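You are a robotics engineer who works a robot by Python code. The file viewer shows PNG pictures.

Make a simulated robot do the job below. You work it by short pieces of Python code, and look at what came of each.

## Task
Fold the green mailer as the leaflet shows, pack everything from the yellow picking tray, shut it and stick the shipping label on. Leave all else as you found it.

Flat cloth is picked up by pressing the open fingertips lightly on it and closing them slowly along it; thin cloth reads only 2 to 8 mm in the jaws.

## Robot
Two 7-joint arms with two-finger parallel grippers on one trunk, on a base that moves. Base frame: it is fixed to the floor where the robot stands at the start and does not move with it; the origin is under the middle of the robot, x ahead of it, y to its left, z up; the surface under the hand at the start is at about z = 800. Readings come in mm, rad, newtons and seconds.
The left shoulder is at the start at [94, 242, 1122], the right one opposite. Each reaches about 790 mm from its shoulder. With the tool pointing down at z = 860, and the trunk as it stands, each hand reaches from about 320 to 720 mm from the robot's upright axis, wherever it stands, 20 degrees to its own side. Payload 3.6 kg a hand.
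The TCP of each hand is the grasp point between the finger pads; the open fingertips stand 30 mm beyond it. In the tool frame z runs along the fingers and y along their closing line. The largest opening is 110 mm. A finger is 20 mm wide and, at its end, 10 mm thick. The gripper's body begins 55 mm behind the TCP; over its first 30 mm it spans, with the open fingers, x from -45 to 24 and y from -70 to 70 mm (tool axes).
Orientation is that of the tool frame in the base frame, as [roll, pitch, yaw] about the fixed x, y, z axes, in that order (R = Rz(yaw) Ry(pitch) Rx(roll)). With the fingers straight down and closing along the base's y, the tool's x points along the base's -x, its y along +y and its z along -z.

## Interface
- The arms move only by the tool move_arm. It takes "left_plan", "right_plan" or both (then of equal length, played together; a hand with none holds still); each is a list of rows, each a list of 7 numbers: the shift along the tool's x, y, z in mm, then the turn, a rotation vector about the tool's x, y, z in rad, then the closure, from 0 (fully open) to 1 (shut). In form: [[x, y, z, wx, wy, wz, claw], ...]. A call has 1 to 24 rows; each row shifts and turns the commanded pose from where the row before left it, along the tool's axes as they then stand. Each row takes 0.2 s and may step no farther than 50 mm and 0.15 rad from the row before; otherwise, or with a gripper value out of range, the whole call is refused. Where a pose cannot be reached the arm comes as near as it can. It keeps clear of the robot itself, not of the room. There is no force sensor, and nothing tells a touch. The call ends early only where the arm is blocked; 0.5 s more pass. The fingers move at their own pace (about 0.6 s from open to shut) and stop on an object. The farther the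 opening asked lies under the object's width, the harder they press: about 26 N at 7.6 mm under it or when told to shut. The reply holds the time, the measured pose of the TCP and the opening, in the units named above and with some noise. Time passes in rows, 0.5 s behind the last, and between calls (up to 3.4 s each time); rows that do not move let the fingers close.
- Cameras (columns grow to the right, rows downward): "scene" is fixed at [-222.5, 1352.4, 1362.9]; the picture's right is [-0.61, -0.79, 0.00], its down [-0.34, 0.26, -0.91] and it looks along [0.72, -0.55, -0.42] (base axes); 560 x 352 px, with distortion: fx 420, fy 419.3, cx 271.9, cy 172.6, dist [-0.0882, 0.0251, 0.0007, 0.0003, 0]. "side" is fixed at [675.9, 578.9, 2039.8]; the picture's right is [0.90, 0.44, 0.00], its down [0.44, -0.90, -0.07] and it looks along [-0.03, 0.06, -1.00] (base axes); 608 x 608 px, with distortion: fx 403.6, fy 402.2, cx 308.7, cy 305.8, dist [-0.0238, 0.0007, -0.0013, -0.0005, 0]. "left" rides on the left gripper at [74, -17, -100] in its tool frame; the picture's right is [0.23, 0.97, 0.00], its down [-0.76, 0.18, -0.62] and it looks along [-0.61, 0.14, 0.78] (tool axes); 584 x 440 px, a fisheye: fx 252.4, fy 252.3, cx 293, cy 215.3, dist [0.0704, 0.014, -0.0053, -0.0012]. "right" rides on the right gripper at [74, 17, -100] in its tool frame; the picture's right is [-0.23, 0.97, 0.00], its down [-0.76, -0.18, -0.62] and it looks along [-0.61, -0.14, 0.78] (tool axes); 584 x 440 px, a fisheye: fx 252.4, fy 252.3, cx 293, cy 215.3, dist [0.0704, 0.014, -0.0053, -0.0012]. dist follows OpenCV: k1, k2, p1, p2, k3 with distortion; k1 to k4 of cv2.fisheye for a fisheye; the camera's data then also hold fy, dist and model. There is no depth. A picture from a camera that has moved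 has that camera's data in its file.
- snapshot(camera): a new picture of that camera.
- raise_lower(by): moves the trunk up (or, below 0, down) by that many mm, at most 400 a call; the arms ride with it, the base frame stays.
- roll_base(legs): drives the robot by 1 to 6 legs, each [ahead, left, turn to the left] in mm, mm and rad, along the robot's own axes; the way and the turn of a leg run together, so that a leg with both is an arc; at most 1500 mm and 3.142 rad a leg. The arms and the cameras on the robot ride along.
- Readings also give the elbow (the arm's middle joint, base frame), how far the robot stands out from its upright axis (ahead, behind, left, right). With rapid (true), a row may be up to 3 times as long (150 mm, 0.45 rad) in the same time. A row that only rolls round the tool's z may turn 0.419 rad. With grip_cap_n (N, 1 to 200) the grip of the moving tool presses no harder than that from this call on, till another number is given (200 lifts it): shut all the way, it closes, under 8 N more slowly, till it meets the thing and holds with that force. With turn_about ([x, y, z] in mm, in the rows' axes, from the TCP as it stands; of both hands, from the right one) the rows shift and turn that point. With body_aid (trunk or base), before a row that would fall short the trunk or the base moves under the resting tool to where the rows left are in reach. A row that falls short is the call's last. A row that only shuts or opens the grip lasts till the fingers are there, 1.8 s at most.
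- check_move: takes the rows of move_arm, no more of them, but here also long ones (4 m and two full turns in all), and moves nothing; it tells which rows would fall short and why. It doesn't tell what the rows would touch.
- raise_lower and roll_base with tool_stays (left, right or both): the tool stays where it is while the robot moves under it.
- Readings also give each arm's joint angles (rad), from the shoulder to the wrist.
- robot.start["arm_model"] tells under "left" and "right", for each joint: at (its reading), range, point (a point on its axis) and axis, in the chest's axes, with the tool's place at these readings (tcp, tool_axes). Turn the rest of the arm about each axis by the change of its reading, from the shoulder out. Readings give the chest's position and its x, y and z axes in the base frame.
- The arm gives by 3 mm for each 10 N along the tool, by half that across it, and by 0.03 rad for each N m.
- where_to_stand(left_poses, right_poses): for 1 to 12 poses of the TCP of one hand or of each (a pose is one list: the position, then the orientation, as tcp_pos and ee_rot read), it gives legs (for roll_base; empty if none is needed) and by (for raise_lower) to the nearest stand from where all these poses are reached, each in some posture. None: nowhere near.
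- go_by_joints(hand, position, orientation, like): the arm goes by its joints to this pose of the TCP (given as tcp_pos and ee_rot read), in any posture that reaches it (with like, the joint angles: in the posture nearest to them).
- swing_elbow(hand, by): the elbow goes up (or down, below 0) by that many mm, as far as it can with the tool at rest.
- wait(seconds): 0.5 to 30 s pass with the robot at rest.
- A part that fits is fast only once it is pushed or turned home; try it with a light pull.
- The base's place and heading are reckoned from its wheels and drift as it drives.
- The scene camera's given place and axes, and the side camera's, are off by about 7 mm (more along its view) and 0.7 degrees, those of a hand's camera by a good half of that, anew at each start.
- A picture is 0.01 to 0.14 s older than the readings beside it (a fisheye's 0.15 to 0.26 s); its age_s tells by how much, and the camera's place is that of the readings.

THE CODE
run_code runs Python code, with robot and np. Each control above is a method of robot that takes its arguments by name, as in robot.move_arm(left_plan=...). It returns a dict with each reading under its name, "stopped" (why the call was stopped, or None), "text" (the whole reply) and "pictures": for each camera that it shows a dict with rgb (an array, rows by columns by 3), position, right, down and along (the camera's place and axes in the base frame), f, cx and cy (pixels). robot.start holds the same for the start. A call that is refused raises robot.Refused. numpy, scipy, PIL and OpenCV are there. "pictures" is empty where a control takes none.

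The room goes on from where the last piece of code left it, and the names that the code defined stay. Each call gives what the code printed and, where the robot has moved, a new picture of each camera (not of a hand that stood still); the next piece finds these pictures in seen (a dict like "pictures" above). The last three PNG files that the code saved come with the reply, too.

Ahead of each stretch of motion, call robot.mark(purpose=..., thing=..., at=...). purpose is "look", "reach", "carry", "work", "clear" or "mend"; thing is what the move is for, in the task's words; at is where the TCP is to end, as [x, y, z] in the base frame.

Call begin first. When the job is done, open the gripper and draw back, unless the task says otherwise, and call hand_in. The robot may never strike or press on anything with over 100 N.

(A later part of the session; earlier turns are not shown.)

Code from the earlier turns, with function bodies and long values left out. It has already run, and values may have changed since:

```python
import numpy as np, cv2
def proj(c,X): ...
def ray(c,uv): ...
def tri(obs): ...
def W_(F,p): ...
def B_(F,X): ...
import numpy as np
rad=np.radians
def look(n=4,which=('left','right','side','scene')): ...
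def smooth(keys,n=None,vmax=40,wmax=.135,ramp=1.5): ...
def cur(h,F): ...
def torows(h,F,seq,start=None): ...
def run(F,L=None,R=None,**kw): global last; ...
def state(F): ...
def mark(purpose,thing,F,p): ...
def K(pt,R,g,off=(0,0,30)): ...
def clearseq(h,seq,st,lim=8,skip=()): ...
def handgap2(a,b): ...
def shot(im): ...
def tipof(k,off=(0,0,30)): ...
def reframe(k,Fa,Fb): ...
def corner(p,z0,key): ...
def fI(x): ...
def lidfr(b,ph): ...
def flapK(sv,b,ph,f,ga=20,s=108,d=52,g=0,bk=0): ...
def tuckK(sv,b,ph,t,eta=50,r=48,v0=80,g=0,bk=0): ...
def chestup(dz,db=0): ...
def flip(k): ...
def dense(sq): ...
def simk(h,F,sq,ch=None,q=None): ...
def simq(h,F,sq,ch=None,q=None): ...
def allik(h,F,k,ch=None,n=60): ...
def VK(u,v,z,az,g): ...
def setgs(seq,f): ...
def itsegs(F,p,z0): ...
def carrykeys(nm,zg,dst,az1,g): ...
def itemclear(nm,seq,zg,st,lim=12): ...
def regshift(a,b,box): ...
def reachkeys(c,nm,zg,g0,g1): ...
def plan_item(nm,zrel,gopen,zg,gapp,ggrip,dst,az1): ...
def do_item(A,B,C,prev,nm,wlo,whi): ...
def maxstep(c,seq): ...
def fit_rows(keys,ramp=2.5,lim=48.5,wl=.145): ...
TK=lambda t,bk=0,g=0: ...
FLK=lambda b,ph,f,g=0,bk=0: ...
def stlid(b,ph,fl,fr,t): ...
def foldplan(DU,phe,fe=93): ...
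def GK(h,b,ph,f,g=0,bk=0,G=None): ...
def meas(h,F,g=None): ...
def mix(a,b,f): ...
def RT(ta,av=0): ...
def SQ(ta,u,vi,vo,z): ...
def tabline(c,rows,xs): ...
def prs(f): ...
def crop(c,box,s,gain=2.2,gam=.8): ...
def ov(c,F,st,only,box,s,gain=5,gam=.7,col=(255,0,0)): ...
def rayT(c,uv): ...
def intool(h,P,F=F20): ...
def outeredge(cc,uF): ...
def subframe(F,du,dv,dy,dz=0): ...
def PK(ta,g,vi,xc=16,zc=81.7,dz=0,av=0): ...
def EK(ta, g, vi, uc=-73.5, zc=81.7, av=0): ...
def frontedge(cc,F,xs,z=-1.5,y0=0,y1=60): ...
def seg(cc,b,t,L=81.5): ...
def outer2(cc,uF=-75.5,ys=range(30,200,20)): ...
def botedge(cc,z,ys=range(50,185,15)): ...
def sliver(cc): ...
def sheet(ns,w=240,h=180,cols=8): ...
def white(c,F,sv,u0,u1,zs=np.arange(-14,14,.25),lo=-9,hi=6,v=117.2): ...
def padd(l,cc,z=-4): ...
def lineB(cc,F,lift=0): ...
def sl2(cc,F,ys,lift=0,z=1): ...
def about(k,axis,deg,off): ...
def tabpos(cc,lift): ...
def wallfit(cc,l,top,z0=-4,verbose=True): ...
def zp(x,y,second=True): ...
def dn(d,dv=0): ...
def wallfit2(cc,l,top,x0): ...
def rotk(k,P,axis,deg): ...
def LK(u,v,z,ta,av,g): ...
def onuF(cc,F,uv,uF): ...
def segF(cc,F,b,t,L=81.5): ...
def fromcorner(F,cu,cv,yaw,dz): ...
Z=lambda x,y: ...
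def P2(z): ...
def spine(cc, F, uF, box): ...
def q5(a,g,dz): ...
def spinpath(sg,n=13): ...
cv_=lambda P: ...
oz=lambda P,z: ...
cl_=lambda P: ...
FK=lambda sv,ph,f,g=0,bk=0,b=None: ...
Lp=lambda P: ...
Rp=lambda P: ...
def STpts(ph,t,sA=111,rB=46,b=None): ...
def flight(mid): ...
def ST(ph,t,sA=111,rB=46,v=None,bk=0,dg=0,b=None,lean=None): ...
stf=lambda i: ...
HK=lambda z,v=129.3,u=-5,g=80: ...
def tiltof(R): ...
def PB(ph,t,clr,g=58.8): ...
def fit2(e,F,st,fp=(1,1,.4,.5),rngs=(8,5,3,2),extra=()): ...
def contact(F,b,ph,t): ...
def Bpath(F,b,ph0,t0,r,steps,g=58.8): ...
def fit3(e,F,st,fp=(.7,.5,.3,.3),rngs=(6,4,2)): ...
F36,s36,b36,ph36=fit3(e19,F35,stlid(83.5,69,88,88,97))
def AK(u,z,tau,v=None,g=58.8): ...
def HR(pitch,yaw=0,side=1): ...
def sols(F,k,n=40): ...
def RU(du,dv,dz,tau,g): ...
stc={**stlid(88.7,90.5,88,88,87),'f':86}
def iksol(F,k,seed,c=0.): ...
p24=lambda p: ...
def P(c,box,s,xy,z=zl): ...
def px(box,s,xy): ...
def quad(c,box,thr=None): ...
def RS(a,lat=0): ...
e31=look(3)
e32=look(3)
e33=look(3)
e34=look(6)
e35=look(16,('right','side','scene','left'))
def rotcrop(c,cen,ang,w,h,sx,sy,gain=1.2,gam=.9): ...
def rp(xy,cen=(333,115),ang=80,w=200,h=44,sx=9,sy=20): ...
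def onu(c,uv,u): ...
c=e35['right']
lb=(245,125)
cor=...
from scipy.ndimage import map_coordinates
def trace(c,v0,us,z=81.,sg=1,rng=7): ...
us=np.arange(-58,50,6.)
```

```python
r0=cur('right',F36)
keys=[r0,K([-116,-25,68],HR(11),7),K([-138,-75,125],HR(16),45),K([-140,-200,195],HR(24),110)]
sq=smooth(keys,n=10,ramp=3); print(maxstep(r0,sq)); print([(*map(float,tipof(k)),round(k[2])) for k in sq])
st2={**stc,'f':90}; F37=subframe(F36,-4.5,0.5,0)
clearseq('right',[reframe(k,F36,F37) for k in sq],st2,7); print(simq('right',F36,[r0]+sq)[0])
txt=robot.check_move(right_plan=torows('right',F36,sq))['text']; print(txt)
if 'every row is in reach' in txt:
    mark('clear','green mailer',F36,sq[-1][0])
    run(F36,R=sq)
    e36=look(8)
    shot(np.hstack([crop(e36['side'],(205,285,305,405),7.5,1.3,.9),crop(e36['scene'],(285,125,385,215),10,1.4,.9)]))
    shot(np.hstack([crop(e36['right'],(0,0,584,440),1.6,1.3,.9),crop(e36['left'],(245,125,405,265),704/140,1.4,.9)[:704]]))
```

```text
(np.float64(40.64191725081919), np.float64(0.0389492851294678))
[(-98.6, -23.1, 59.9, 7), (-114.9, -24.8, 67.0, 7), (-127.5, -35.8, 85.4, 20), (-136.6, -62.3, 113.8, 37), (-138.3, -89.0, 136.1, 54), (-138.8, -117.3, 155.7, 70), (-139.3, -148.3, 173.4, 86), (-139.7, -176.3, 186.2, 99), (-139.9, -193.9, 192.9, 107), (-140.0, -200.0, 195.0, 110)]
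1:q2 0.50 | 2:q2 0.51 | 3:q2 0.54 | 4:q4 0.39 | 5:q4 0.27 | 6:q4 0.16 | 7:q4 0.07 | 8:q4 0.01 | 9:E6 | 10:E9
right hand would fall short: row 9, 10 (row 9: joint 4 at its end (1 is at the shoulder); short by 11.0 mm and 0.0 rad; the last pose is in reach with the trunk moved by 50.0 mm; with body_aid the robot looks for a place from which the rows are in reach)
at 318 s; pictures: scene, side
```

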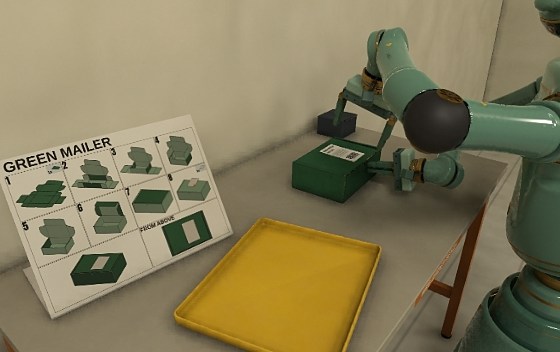

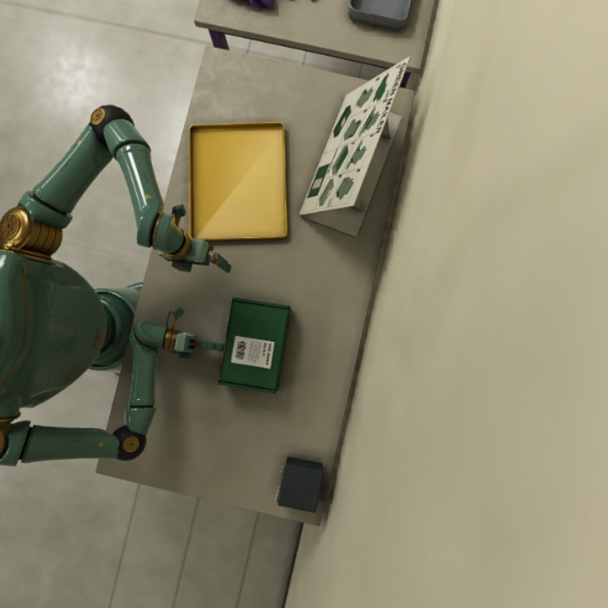

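```python
best=None
for end,pt in (((-125,-90,205),40),((-120,-70,205),35),((-110,-110,205),40)):
    keys=[r0,K([-116,-25,68],HR(11),7),K([-128,-45,125],HR(20),45),K(list(end),HR(pt),110)]
    s=smooth(keys,n=9,ramp=3); o,q=simq('right',F36,[r0]+s); print(end,pt,maxstep(r0,s),o,min(handgap2(cur('left',F36),s[-1]).values()))
    if best is None and 'E' not in o and min(float(x.split()[-1]) for x in o.split(' | '))>.15: best=s
sq=best; clearseq('right',[reframe(k,F36,F37) for k in sq],st2,7); print([(*map(float,tipof(k)),round(k[2])) for k in sq])
txt=robot.check_move(right_plan=torows('right',F36,sq))['text']; print(txt)
if 'every row is in reach' in txt:
    mark('clear','green mailer',F36,sq[-1][0])
    run(F36,R=sq)
    e36=look(8)
    shot(np.hstack([crop(e36['side'],(205,285,305,405),7.5,1.3,.9),crop(e36['scene'],(285,125,385,215),10,1.4,.9)]))
    shot(np.hstack([crop(e36['right'],(0,0,584,440),1.6,1.3,.9),cv2.resize(crop(e36['left'],(245,125,405,265),5,1.4,.9),(804,704))]))
```

```text
(-125, -90, 205) 40 (np.float64(36.257746794216615), np.float64(0.10974048854796331)) 1:q2 0.50 | 2:q2 0.50 | 3:q2 0.53 | 4:q4 0.45 | 5:q6 0.37 | 6:q6 0.24 | 7:q4 0.32 | 8:q4 0.33 | 9:q4 0.33 140
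(-120, -70, 205) 35 (np.float64(33.58103729850288), np.float64(0.08748416690267356)) 1:q2 0.50 | 2:q2 0.50 | 3:q2 0.52 | 4:q4 0.47 | 5:q4 0.39 | 6:q6 0.27 | 7:q4 0.35 | 8:q4 0.36 | 9:q4 0.36 120
(-110, -110, 205) 40 (np.float64(37.963201120892805), np.float64(0.10552116645759758)) 1:q2 0.50 | 2:q2 0.50 | 3:q2 0.53 | 4:q4 0.44 | 5:q6 0.36 | 6:q6 0.31 | 7:q4 0.31 | 8:q4 0.33 | 9:q4 0.33 160
[(-98.3, -23.2, 59.4, 7), (-113.9, -24.5, 65.8, 7), (-122.3, -29.8, 83.8, 20), (-127.5, -41.2, 115.7, 39), (-128.7, -53.2, 142.7, 59), (-129.0, -66.7, 168.2, 79), (-127.7, -79.2, 188.9, 96), (-125.8, -87.2, 201.0, 107), (-125.0, -90.0, 205.0, 110)]
every row is in reach
left tip [-134.8  184.5  225.1] err [ 0.  -0.4  0.1] [-0.4 -0.3  0.2] gap 108.0 q [ 2.07  1.1  -1.54  2.08  2.22 -1.8   0.  ] elb [-364.  444.  372.]
right tip [-125.4  -89.6  205.3] err [-0.4  0.5  0.3] [-0.1  0.  -0.1] gap 110.1 q [ 0.8  -0.26 -0.68  2.18  0.9  -2.88 -2.99] elb [-363. -206.   91.]
t 319.8 chest [32.4, 274.6, 1125.0]
at 320 s; pictures: scene, right, side, p439.png, p440.png
```

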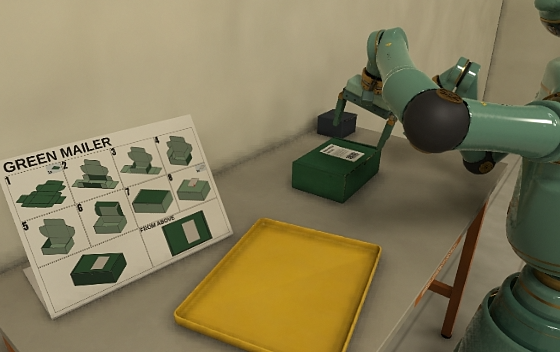

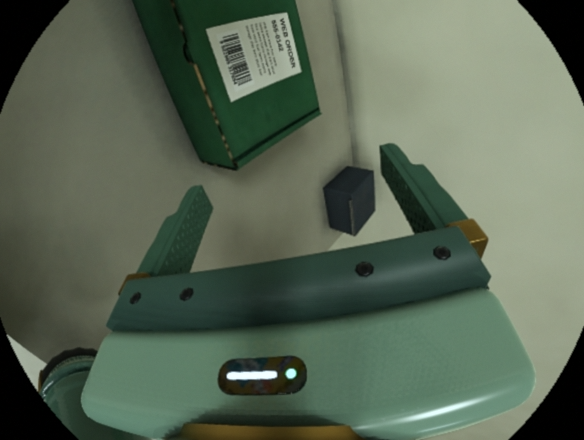

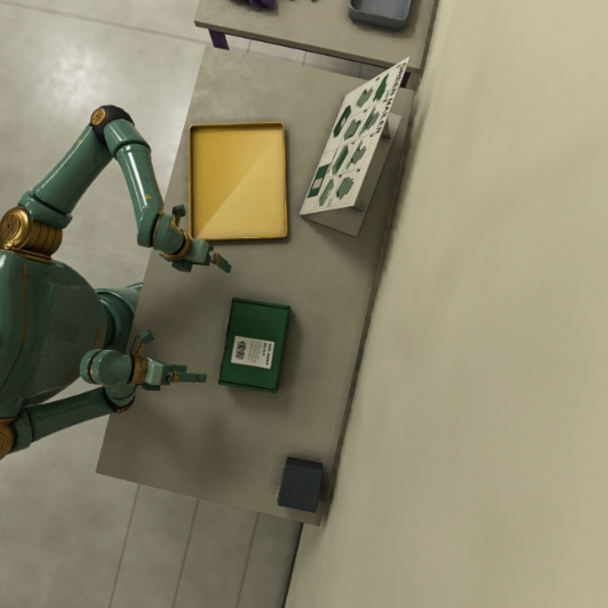

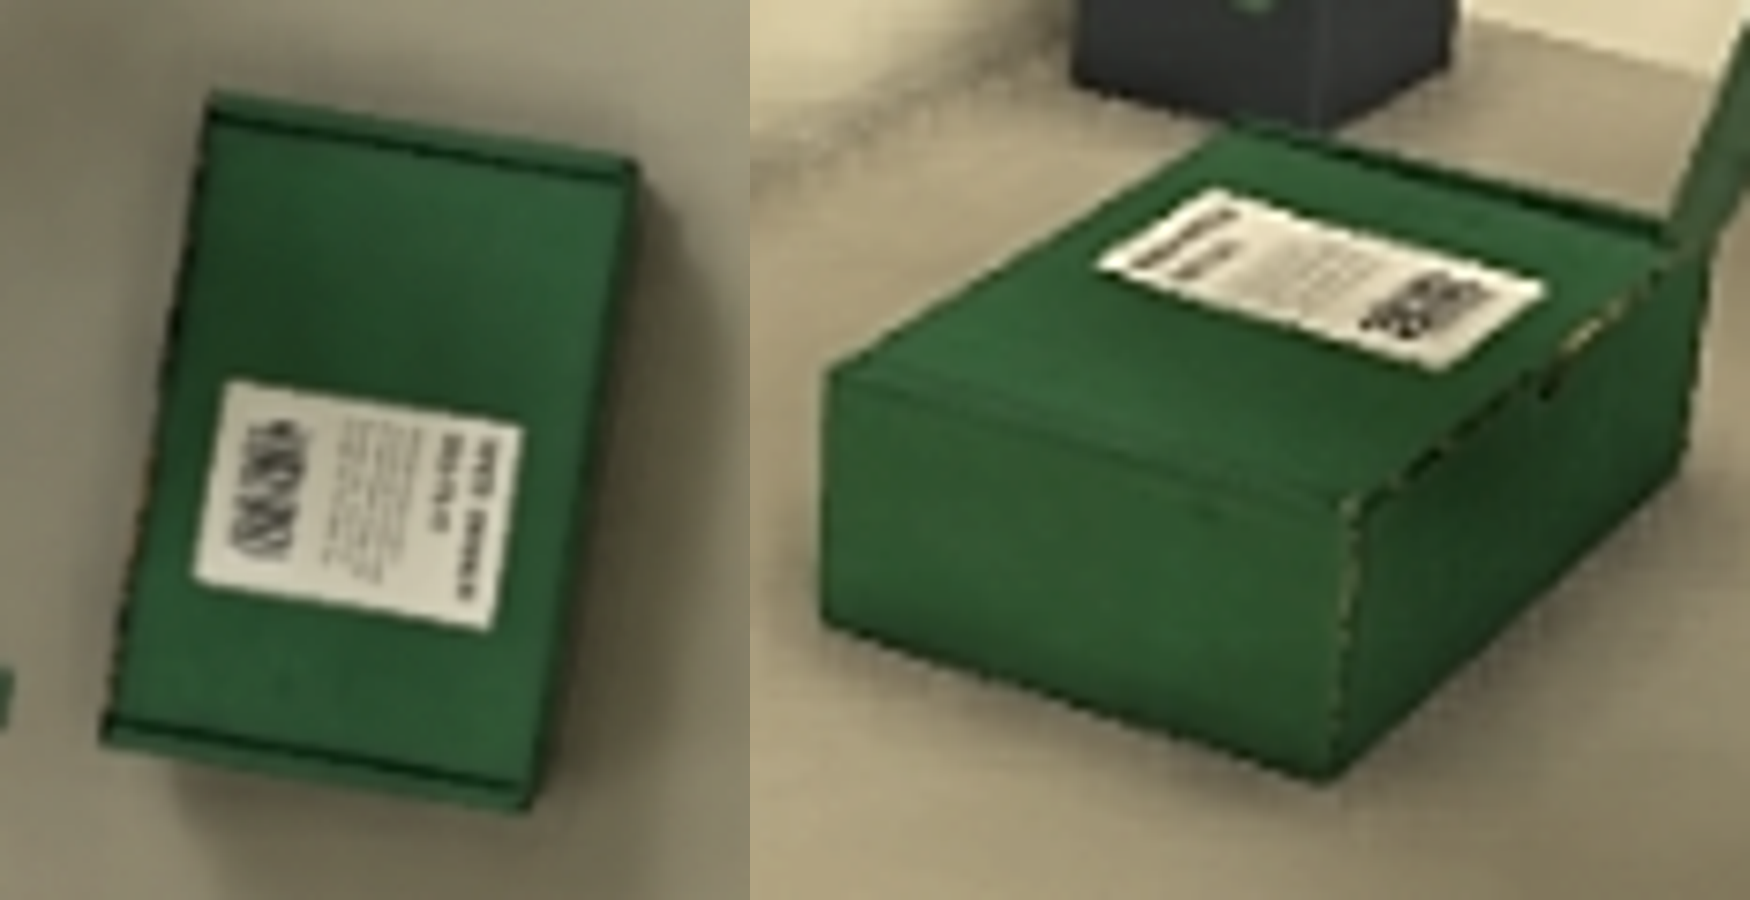

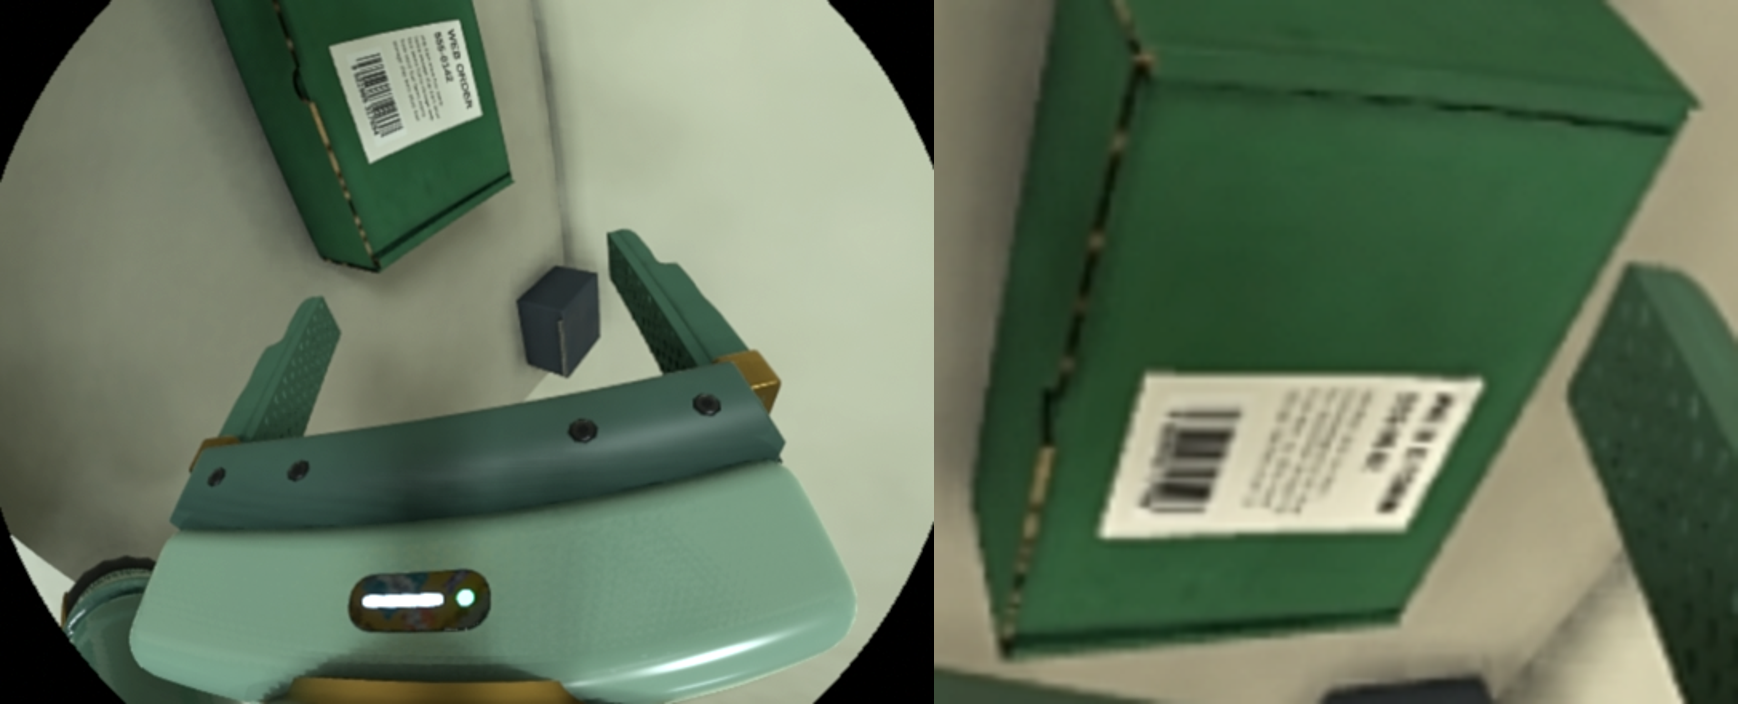

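```python
last=robot.wait(seconds=3)
e37=look(6,('side','scene','right'))
for k in ('side','scene'): print(k,'max change',np.abs(cv2.GaussianBlur(e37[k]['rgb'].astype(np.float32)-e36[k]['rgb'].astype(np.float32),(0,0),1.2)).max().round(1))
s0=robot.start['pictures']
shot(np.hstack([crop(s0['side'],(80,0,440,560),2,1.15,.9),crop(e37['side'],(80,0,440,560),2,1.15,.9)]))
shot(np.hstack([crop(s0['scene'],(0,0,560,352),1.7,1.15,.9),crop(e37['scene'],(0,0,560,352),1.7,1.15,.9)]))
state(F36)
```

```text
side max change 18.2
scene max change 15.4
left tip [-134.7  184.6  224.9] err [ 0.1 -0.3 -0.1] [-0.4 -0.3  0.3] gap 108.0 q [ 2.07  1.1  -1.54  2.08  2.22 -1.8   0.  ] elb [-364.  444.  372.]
right tip [-125.3  -89.5  205.4] err [-0.3  0.7  0.3] [-0.1 -0.1 -0.3] gap 110.1 q [ 0.8  -0.26 -0.69  2.17  0.9  -2.88 -2.99] elb [-363. -206.   91.]
t 322.8 chest [32.5, 274.6, 1125.0]
at 323 s; pictures: scene, side, p441.png, p442.png
```

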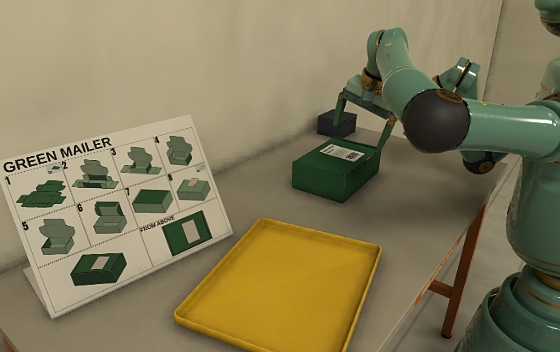

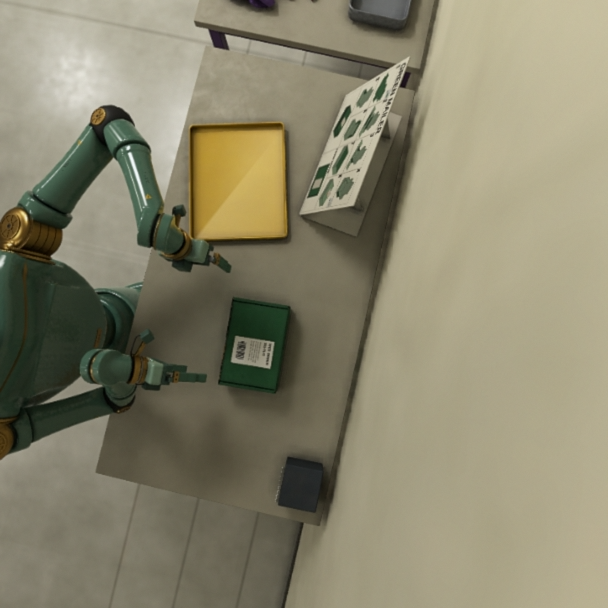

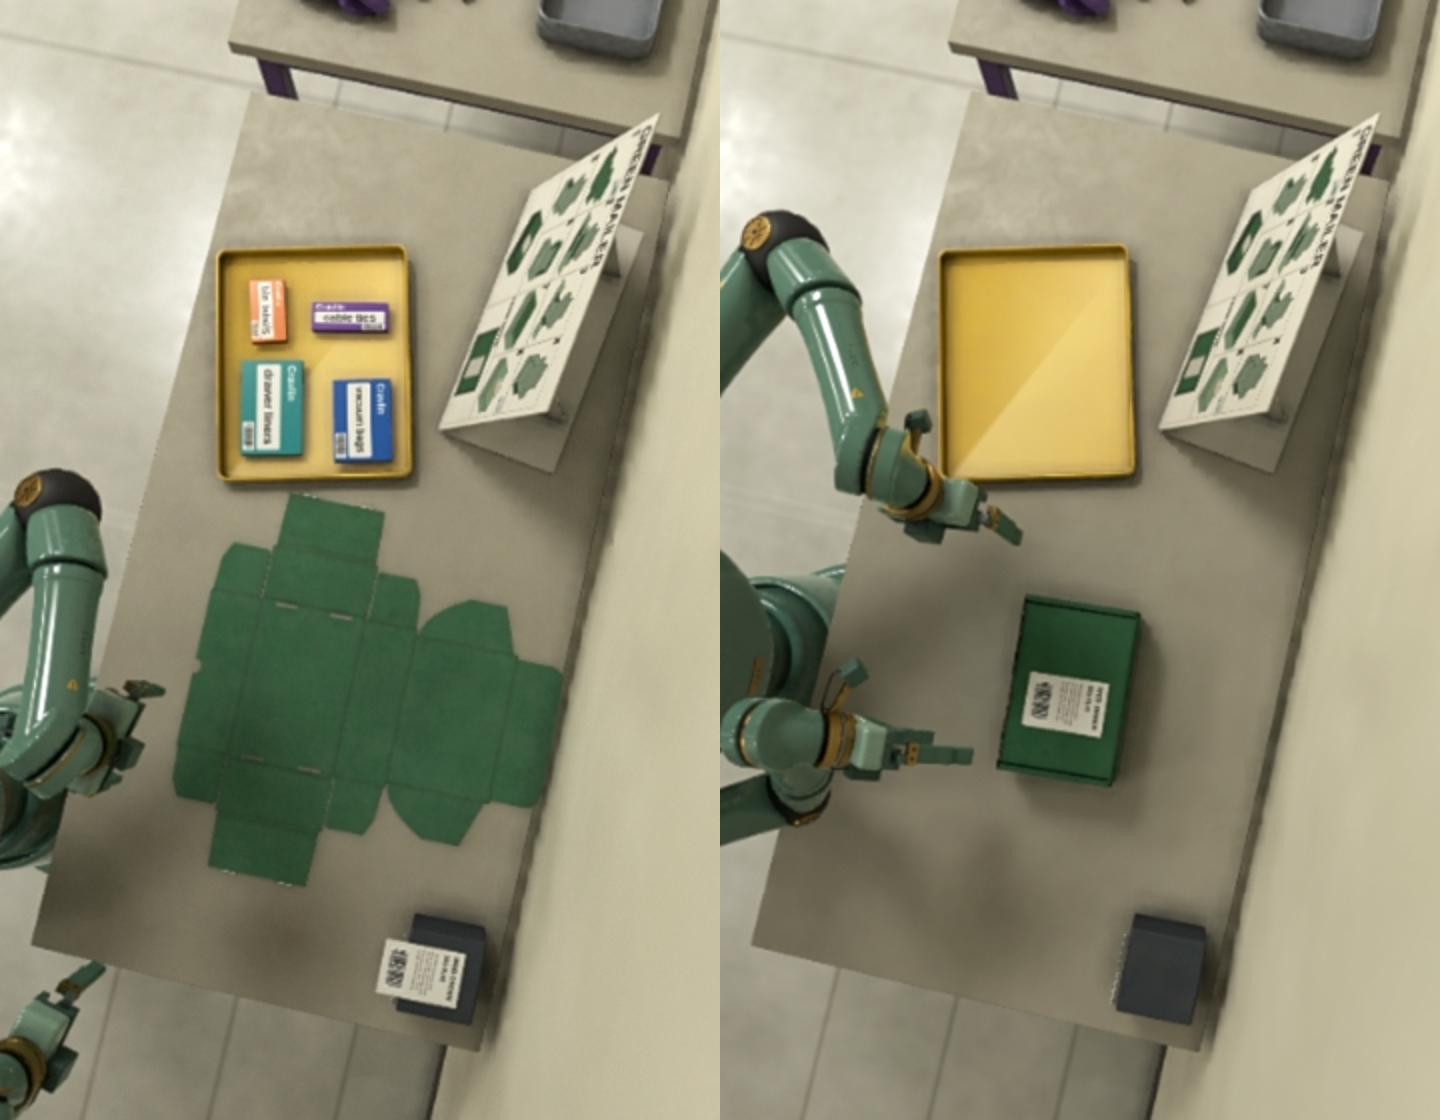

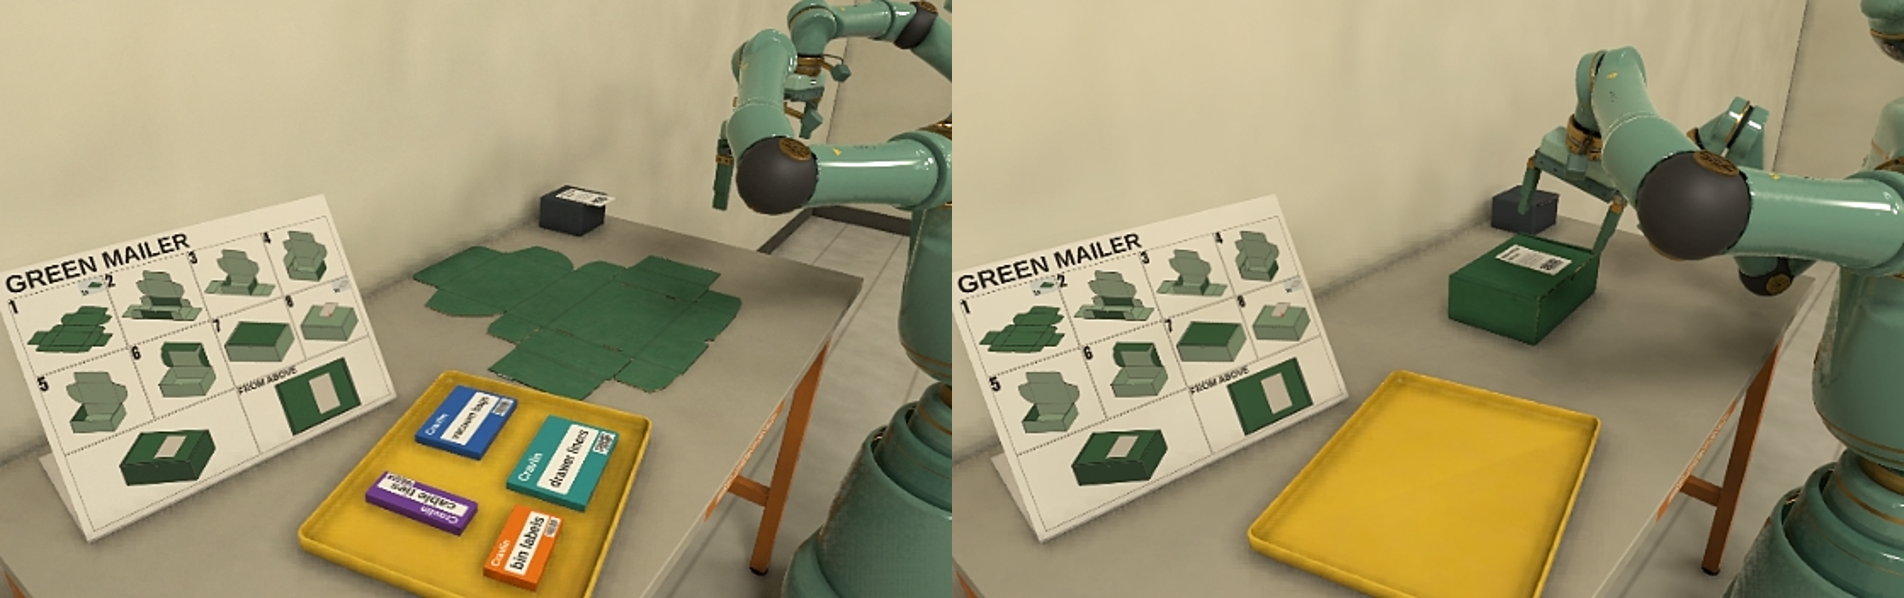

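```python
for k,b in (('side',(212,292,298,398)),('scene',(290,135,376,205))):
    d=np.abs(cv2.GaussianBlur(e37[k]['rgb'].astype(np.float32)-e36[k]['rgb'].astype(np.float32),(0,0),1.2)).max(2)
    print(k,'largest change at',np.unravel_index(d.argmax(),d.shape)[::-1],'box region max',d[b[1]:b[3],b[0]:b[2]].max().round(1))
```

```text
side largest change at (np.int64(100), np.int64(360)) box region max 1.1
scene largest change at (np.int64(470), np.int64(116)) box region max 0.8
at 323 s; pictures: none, as the robot has not moved
```

Request:
hand_in()

```text
Handed in.
```

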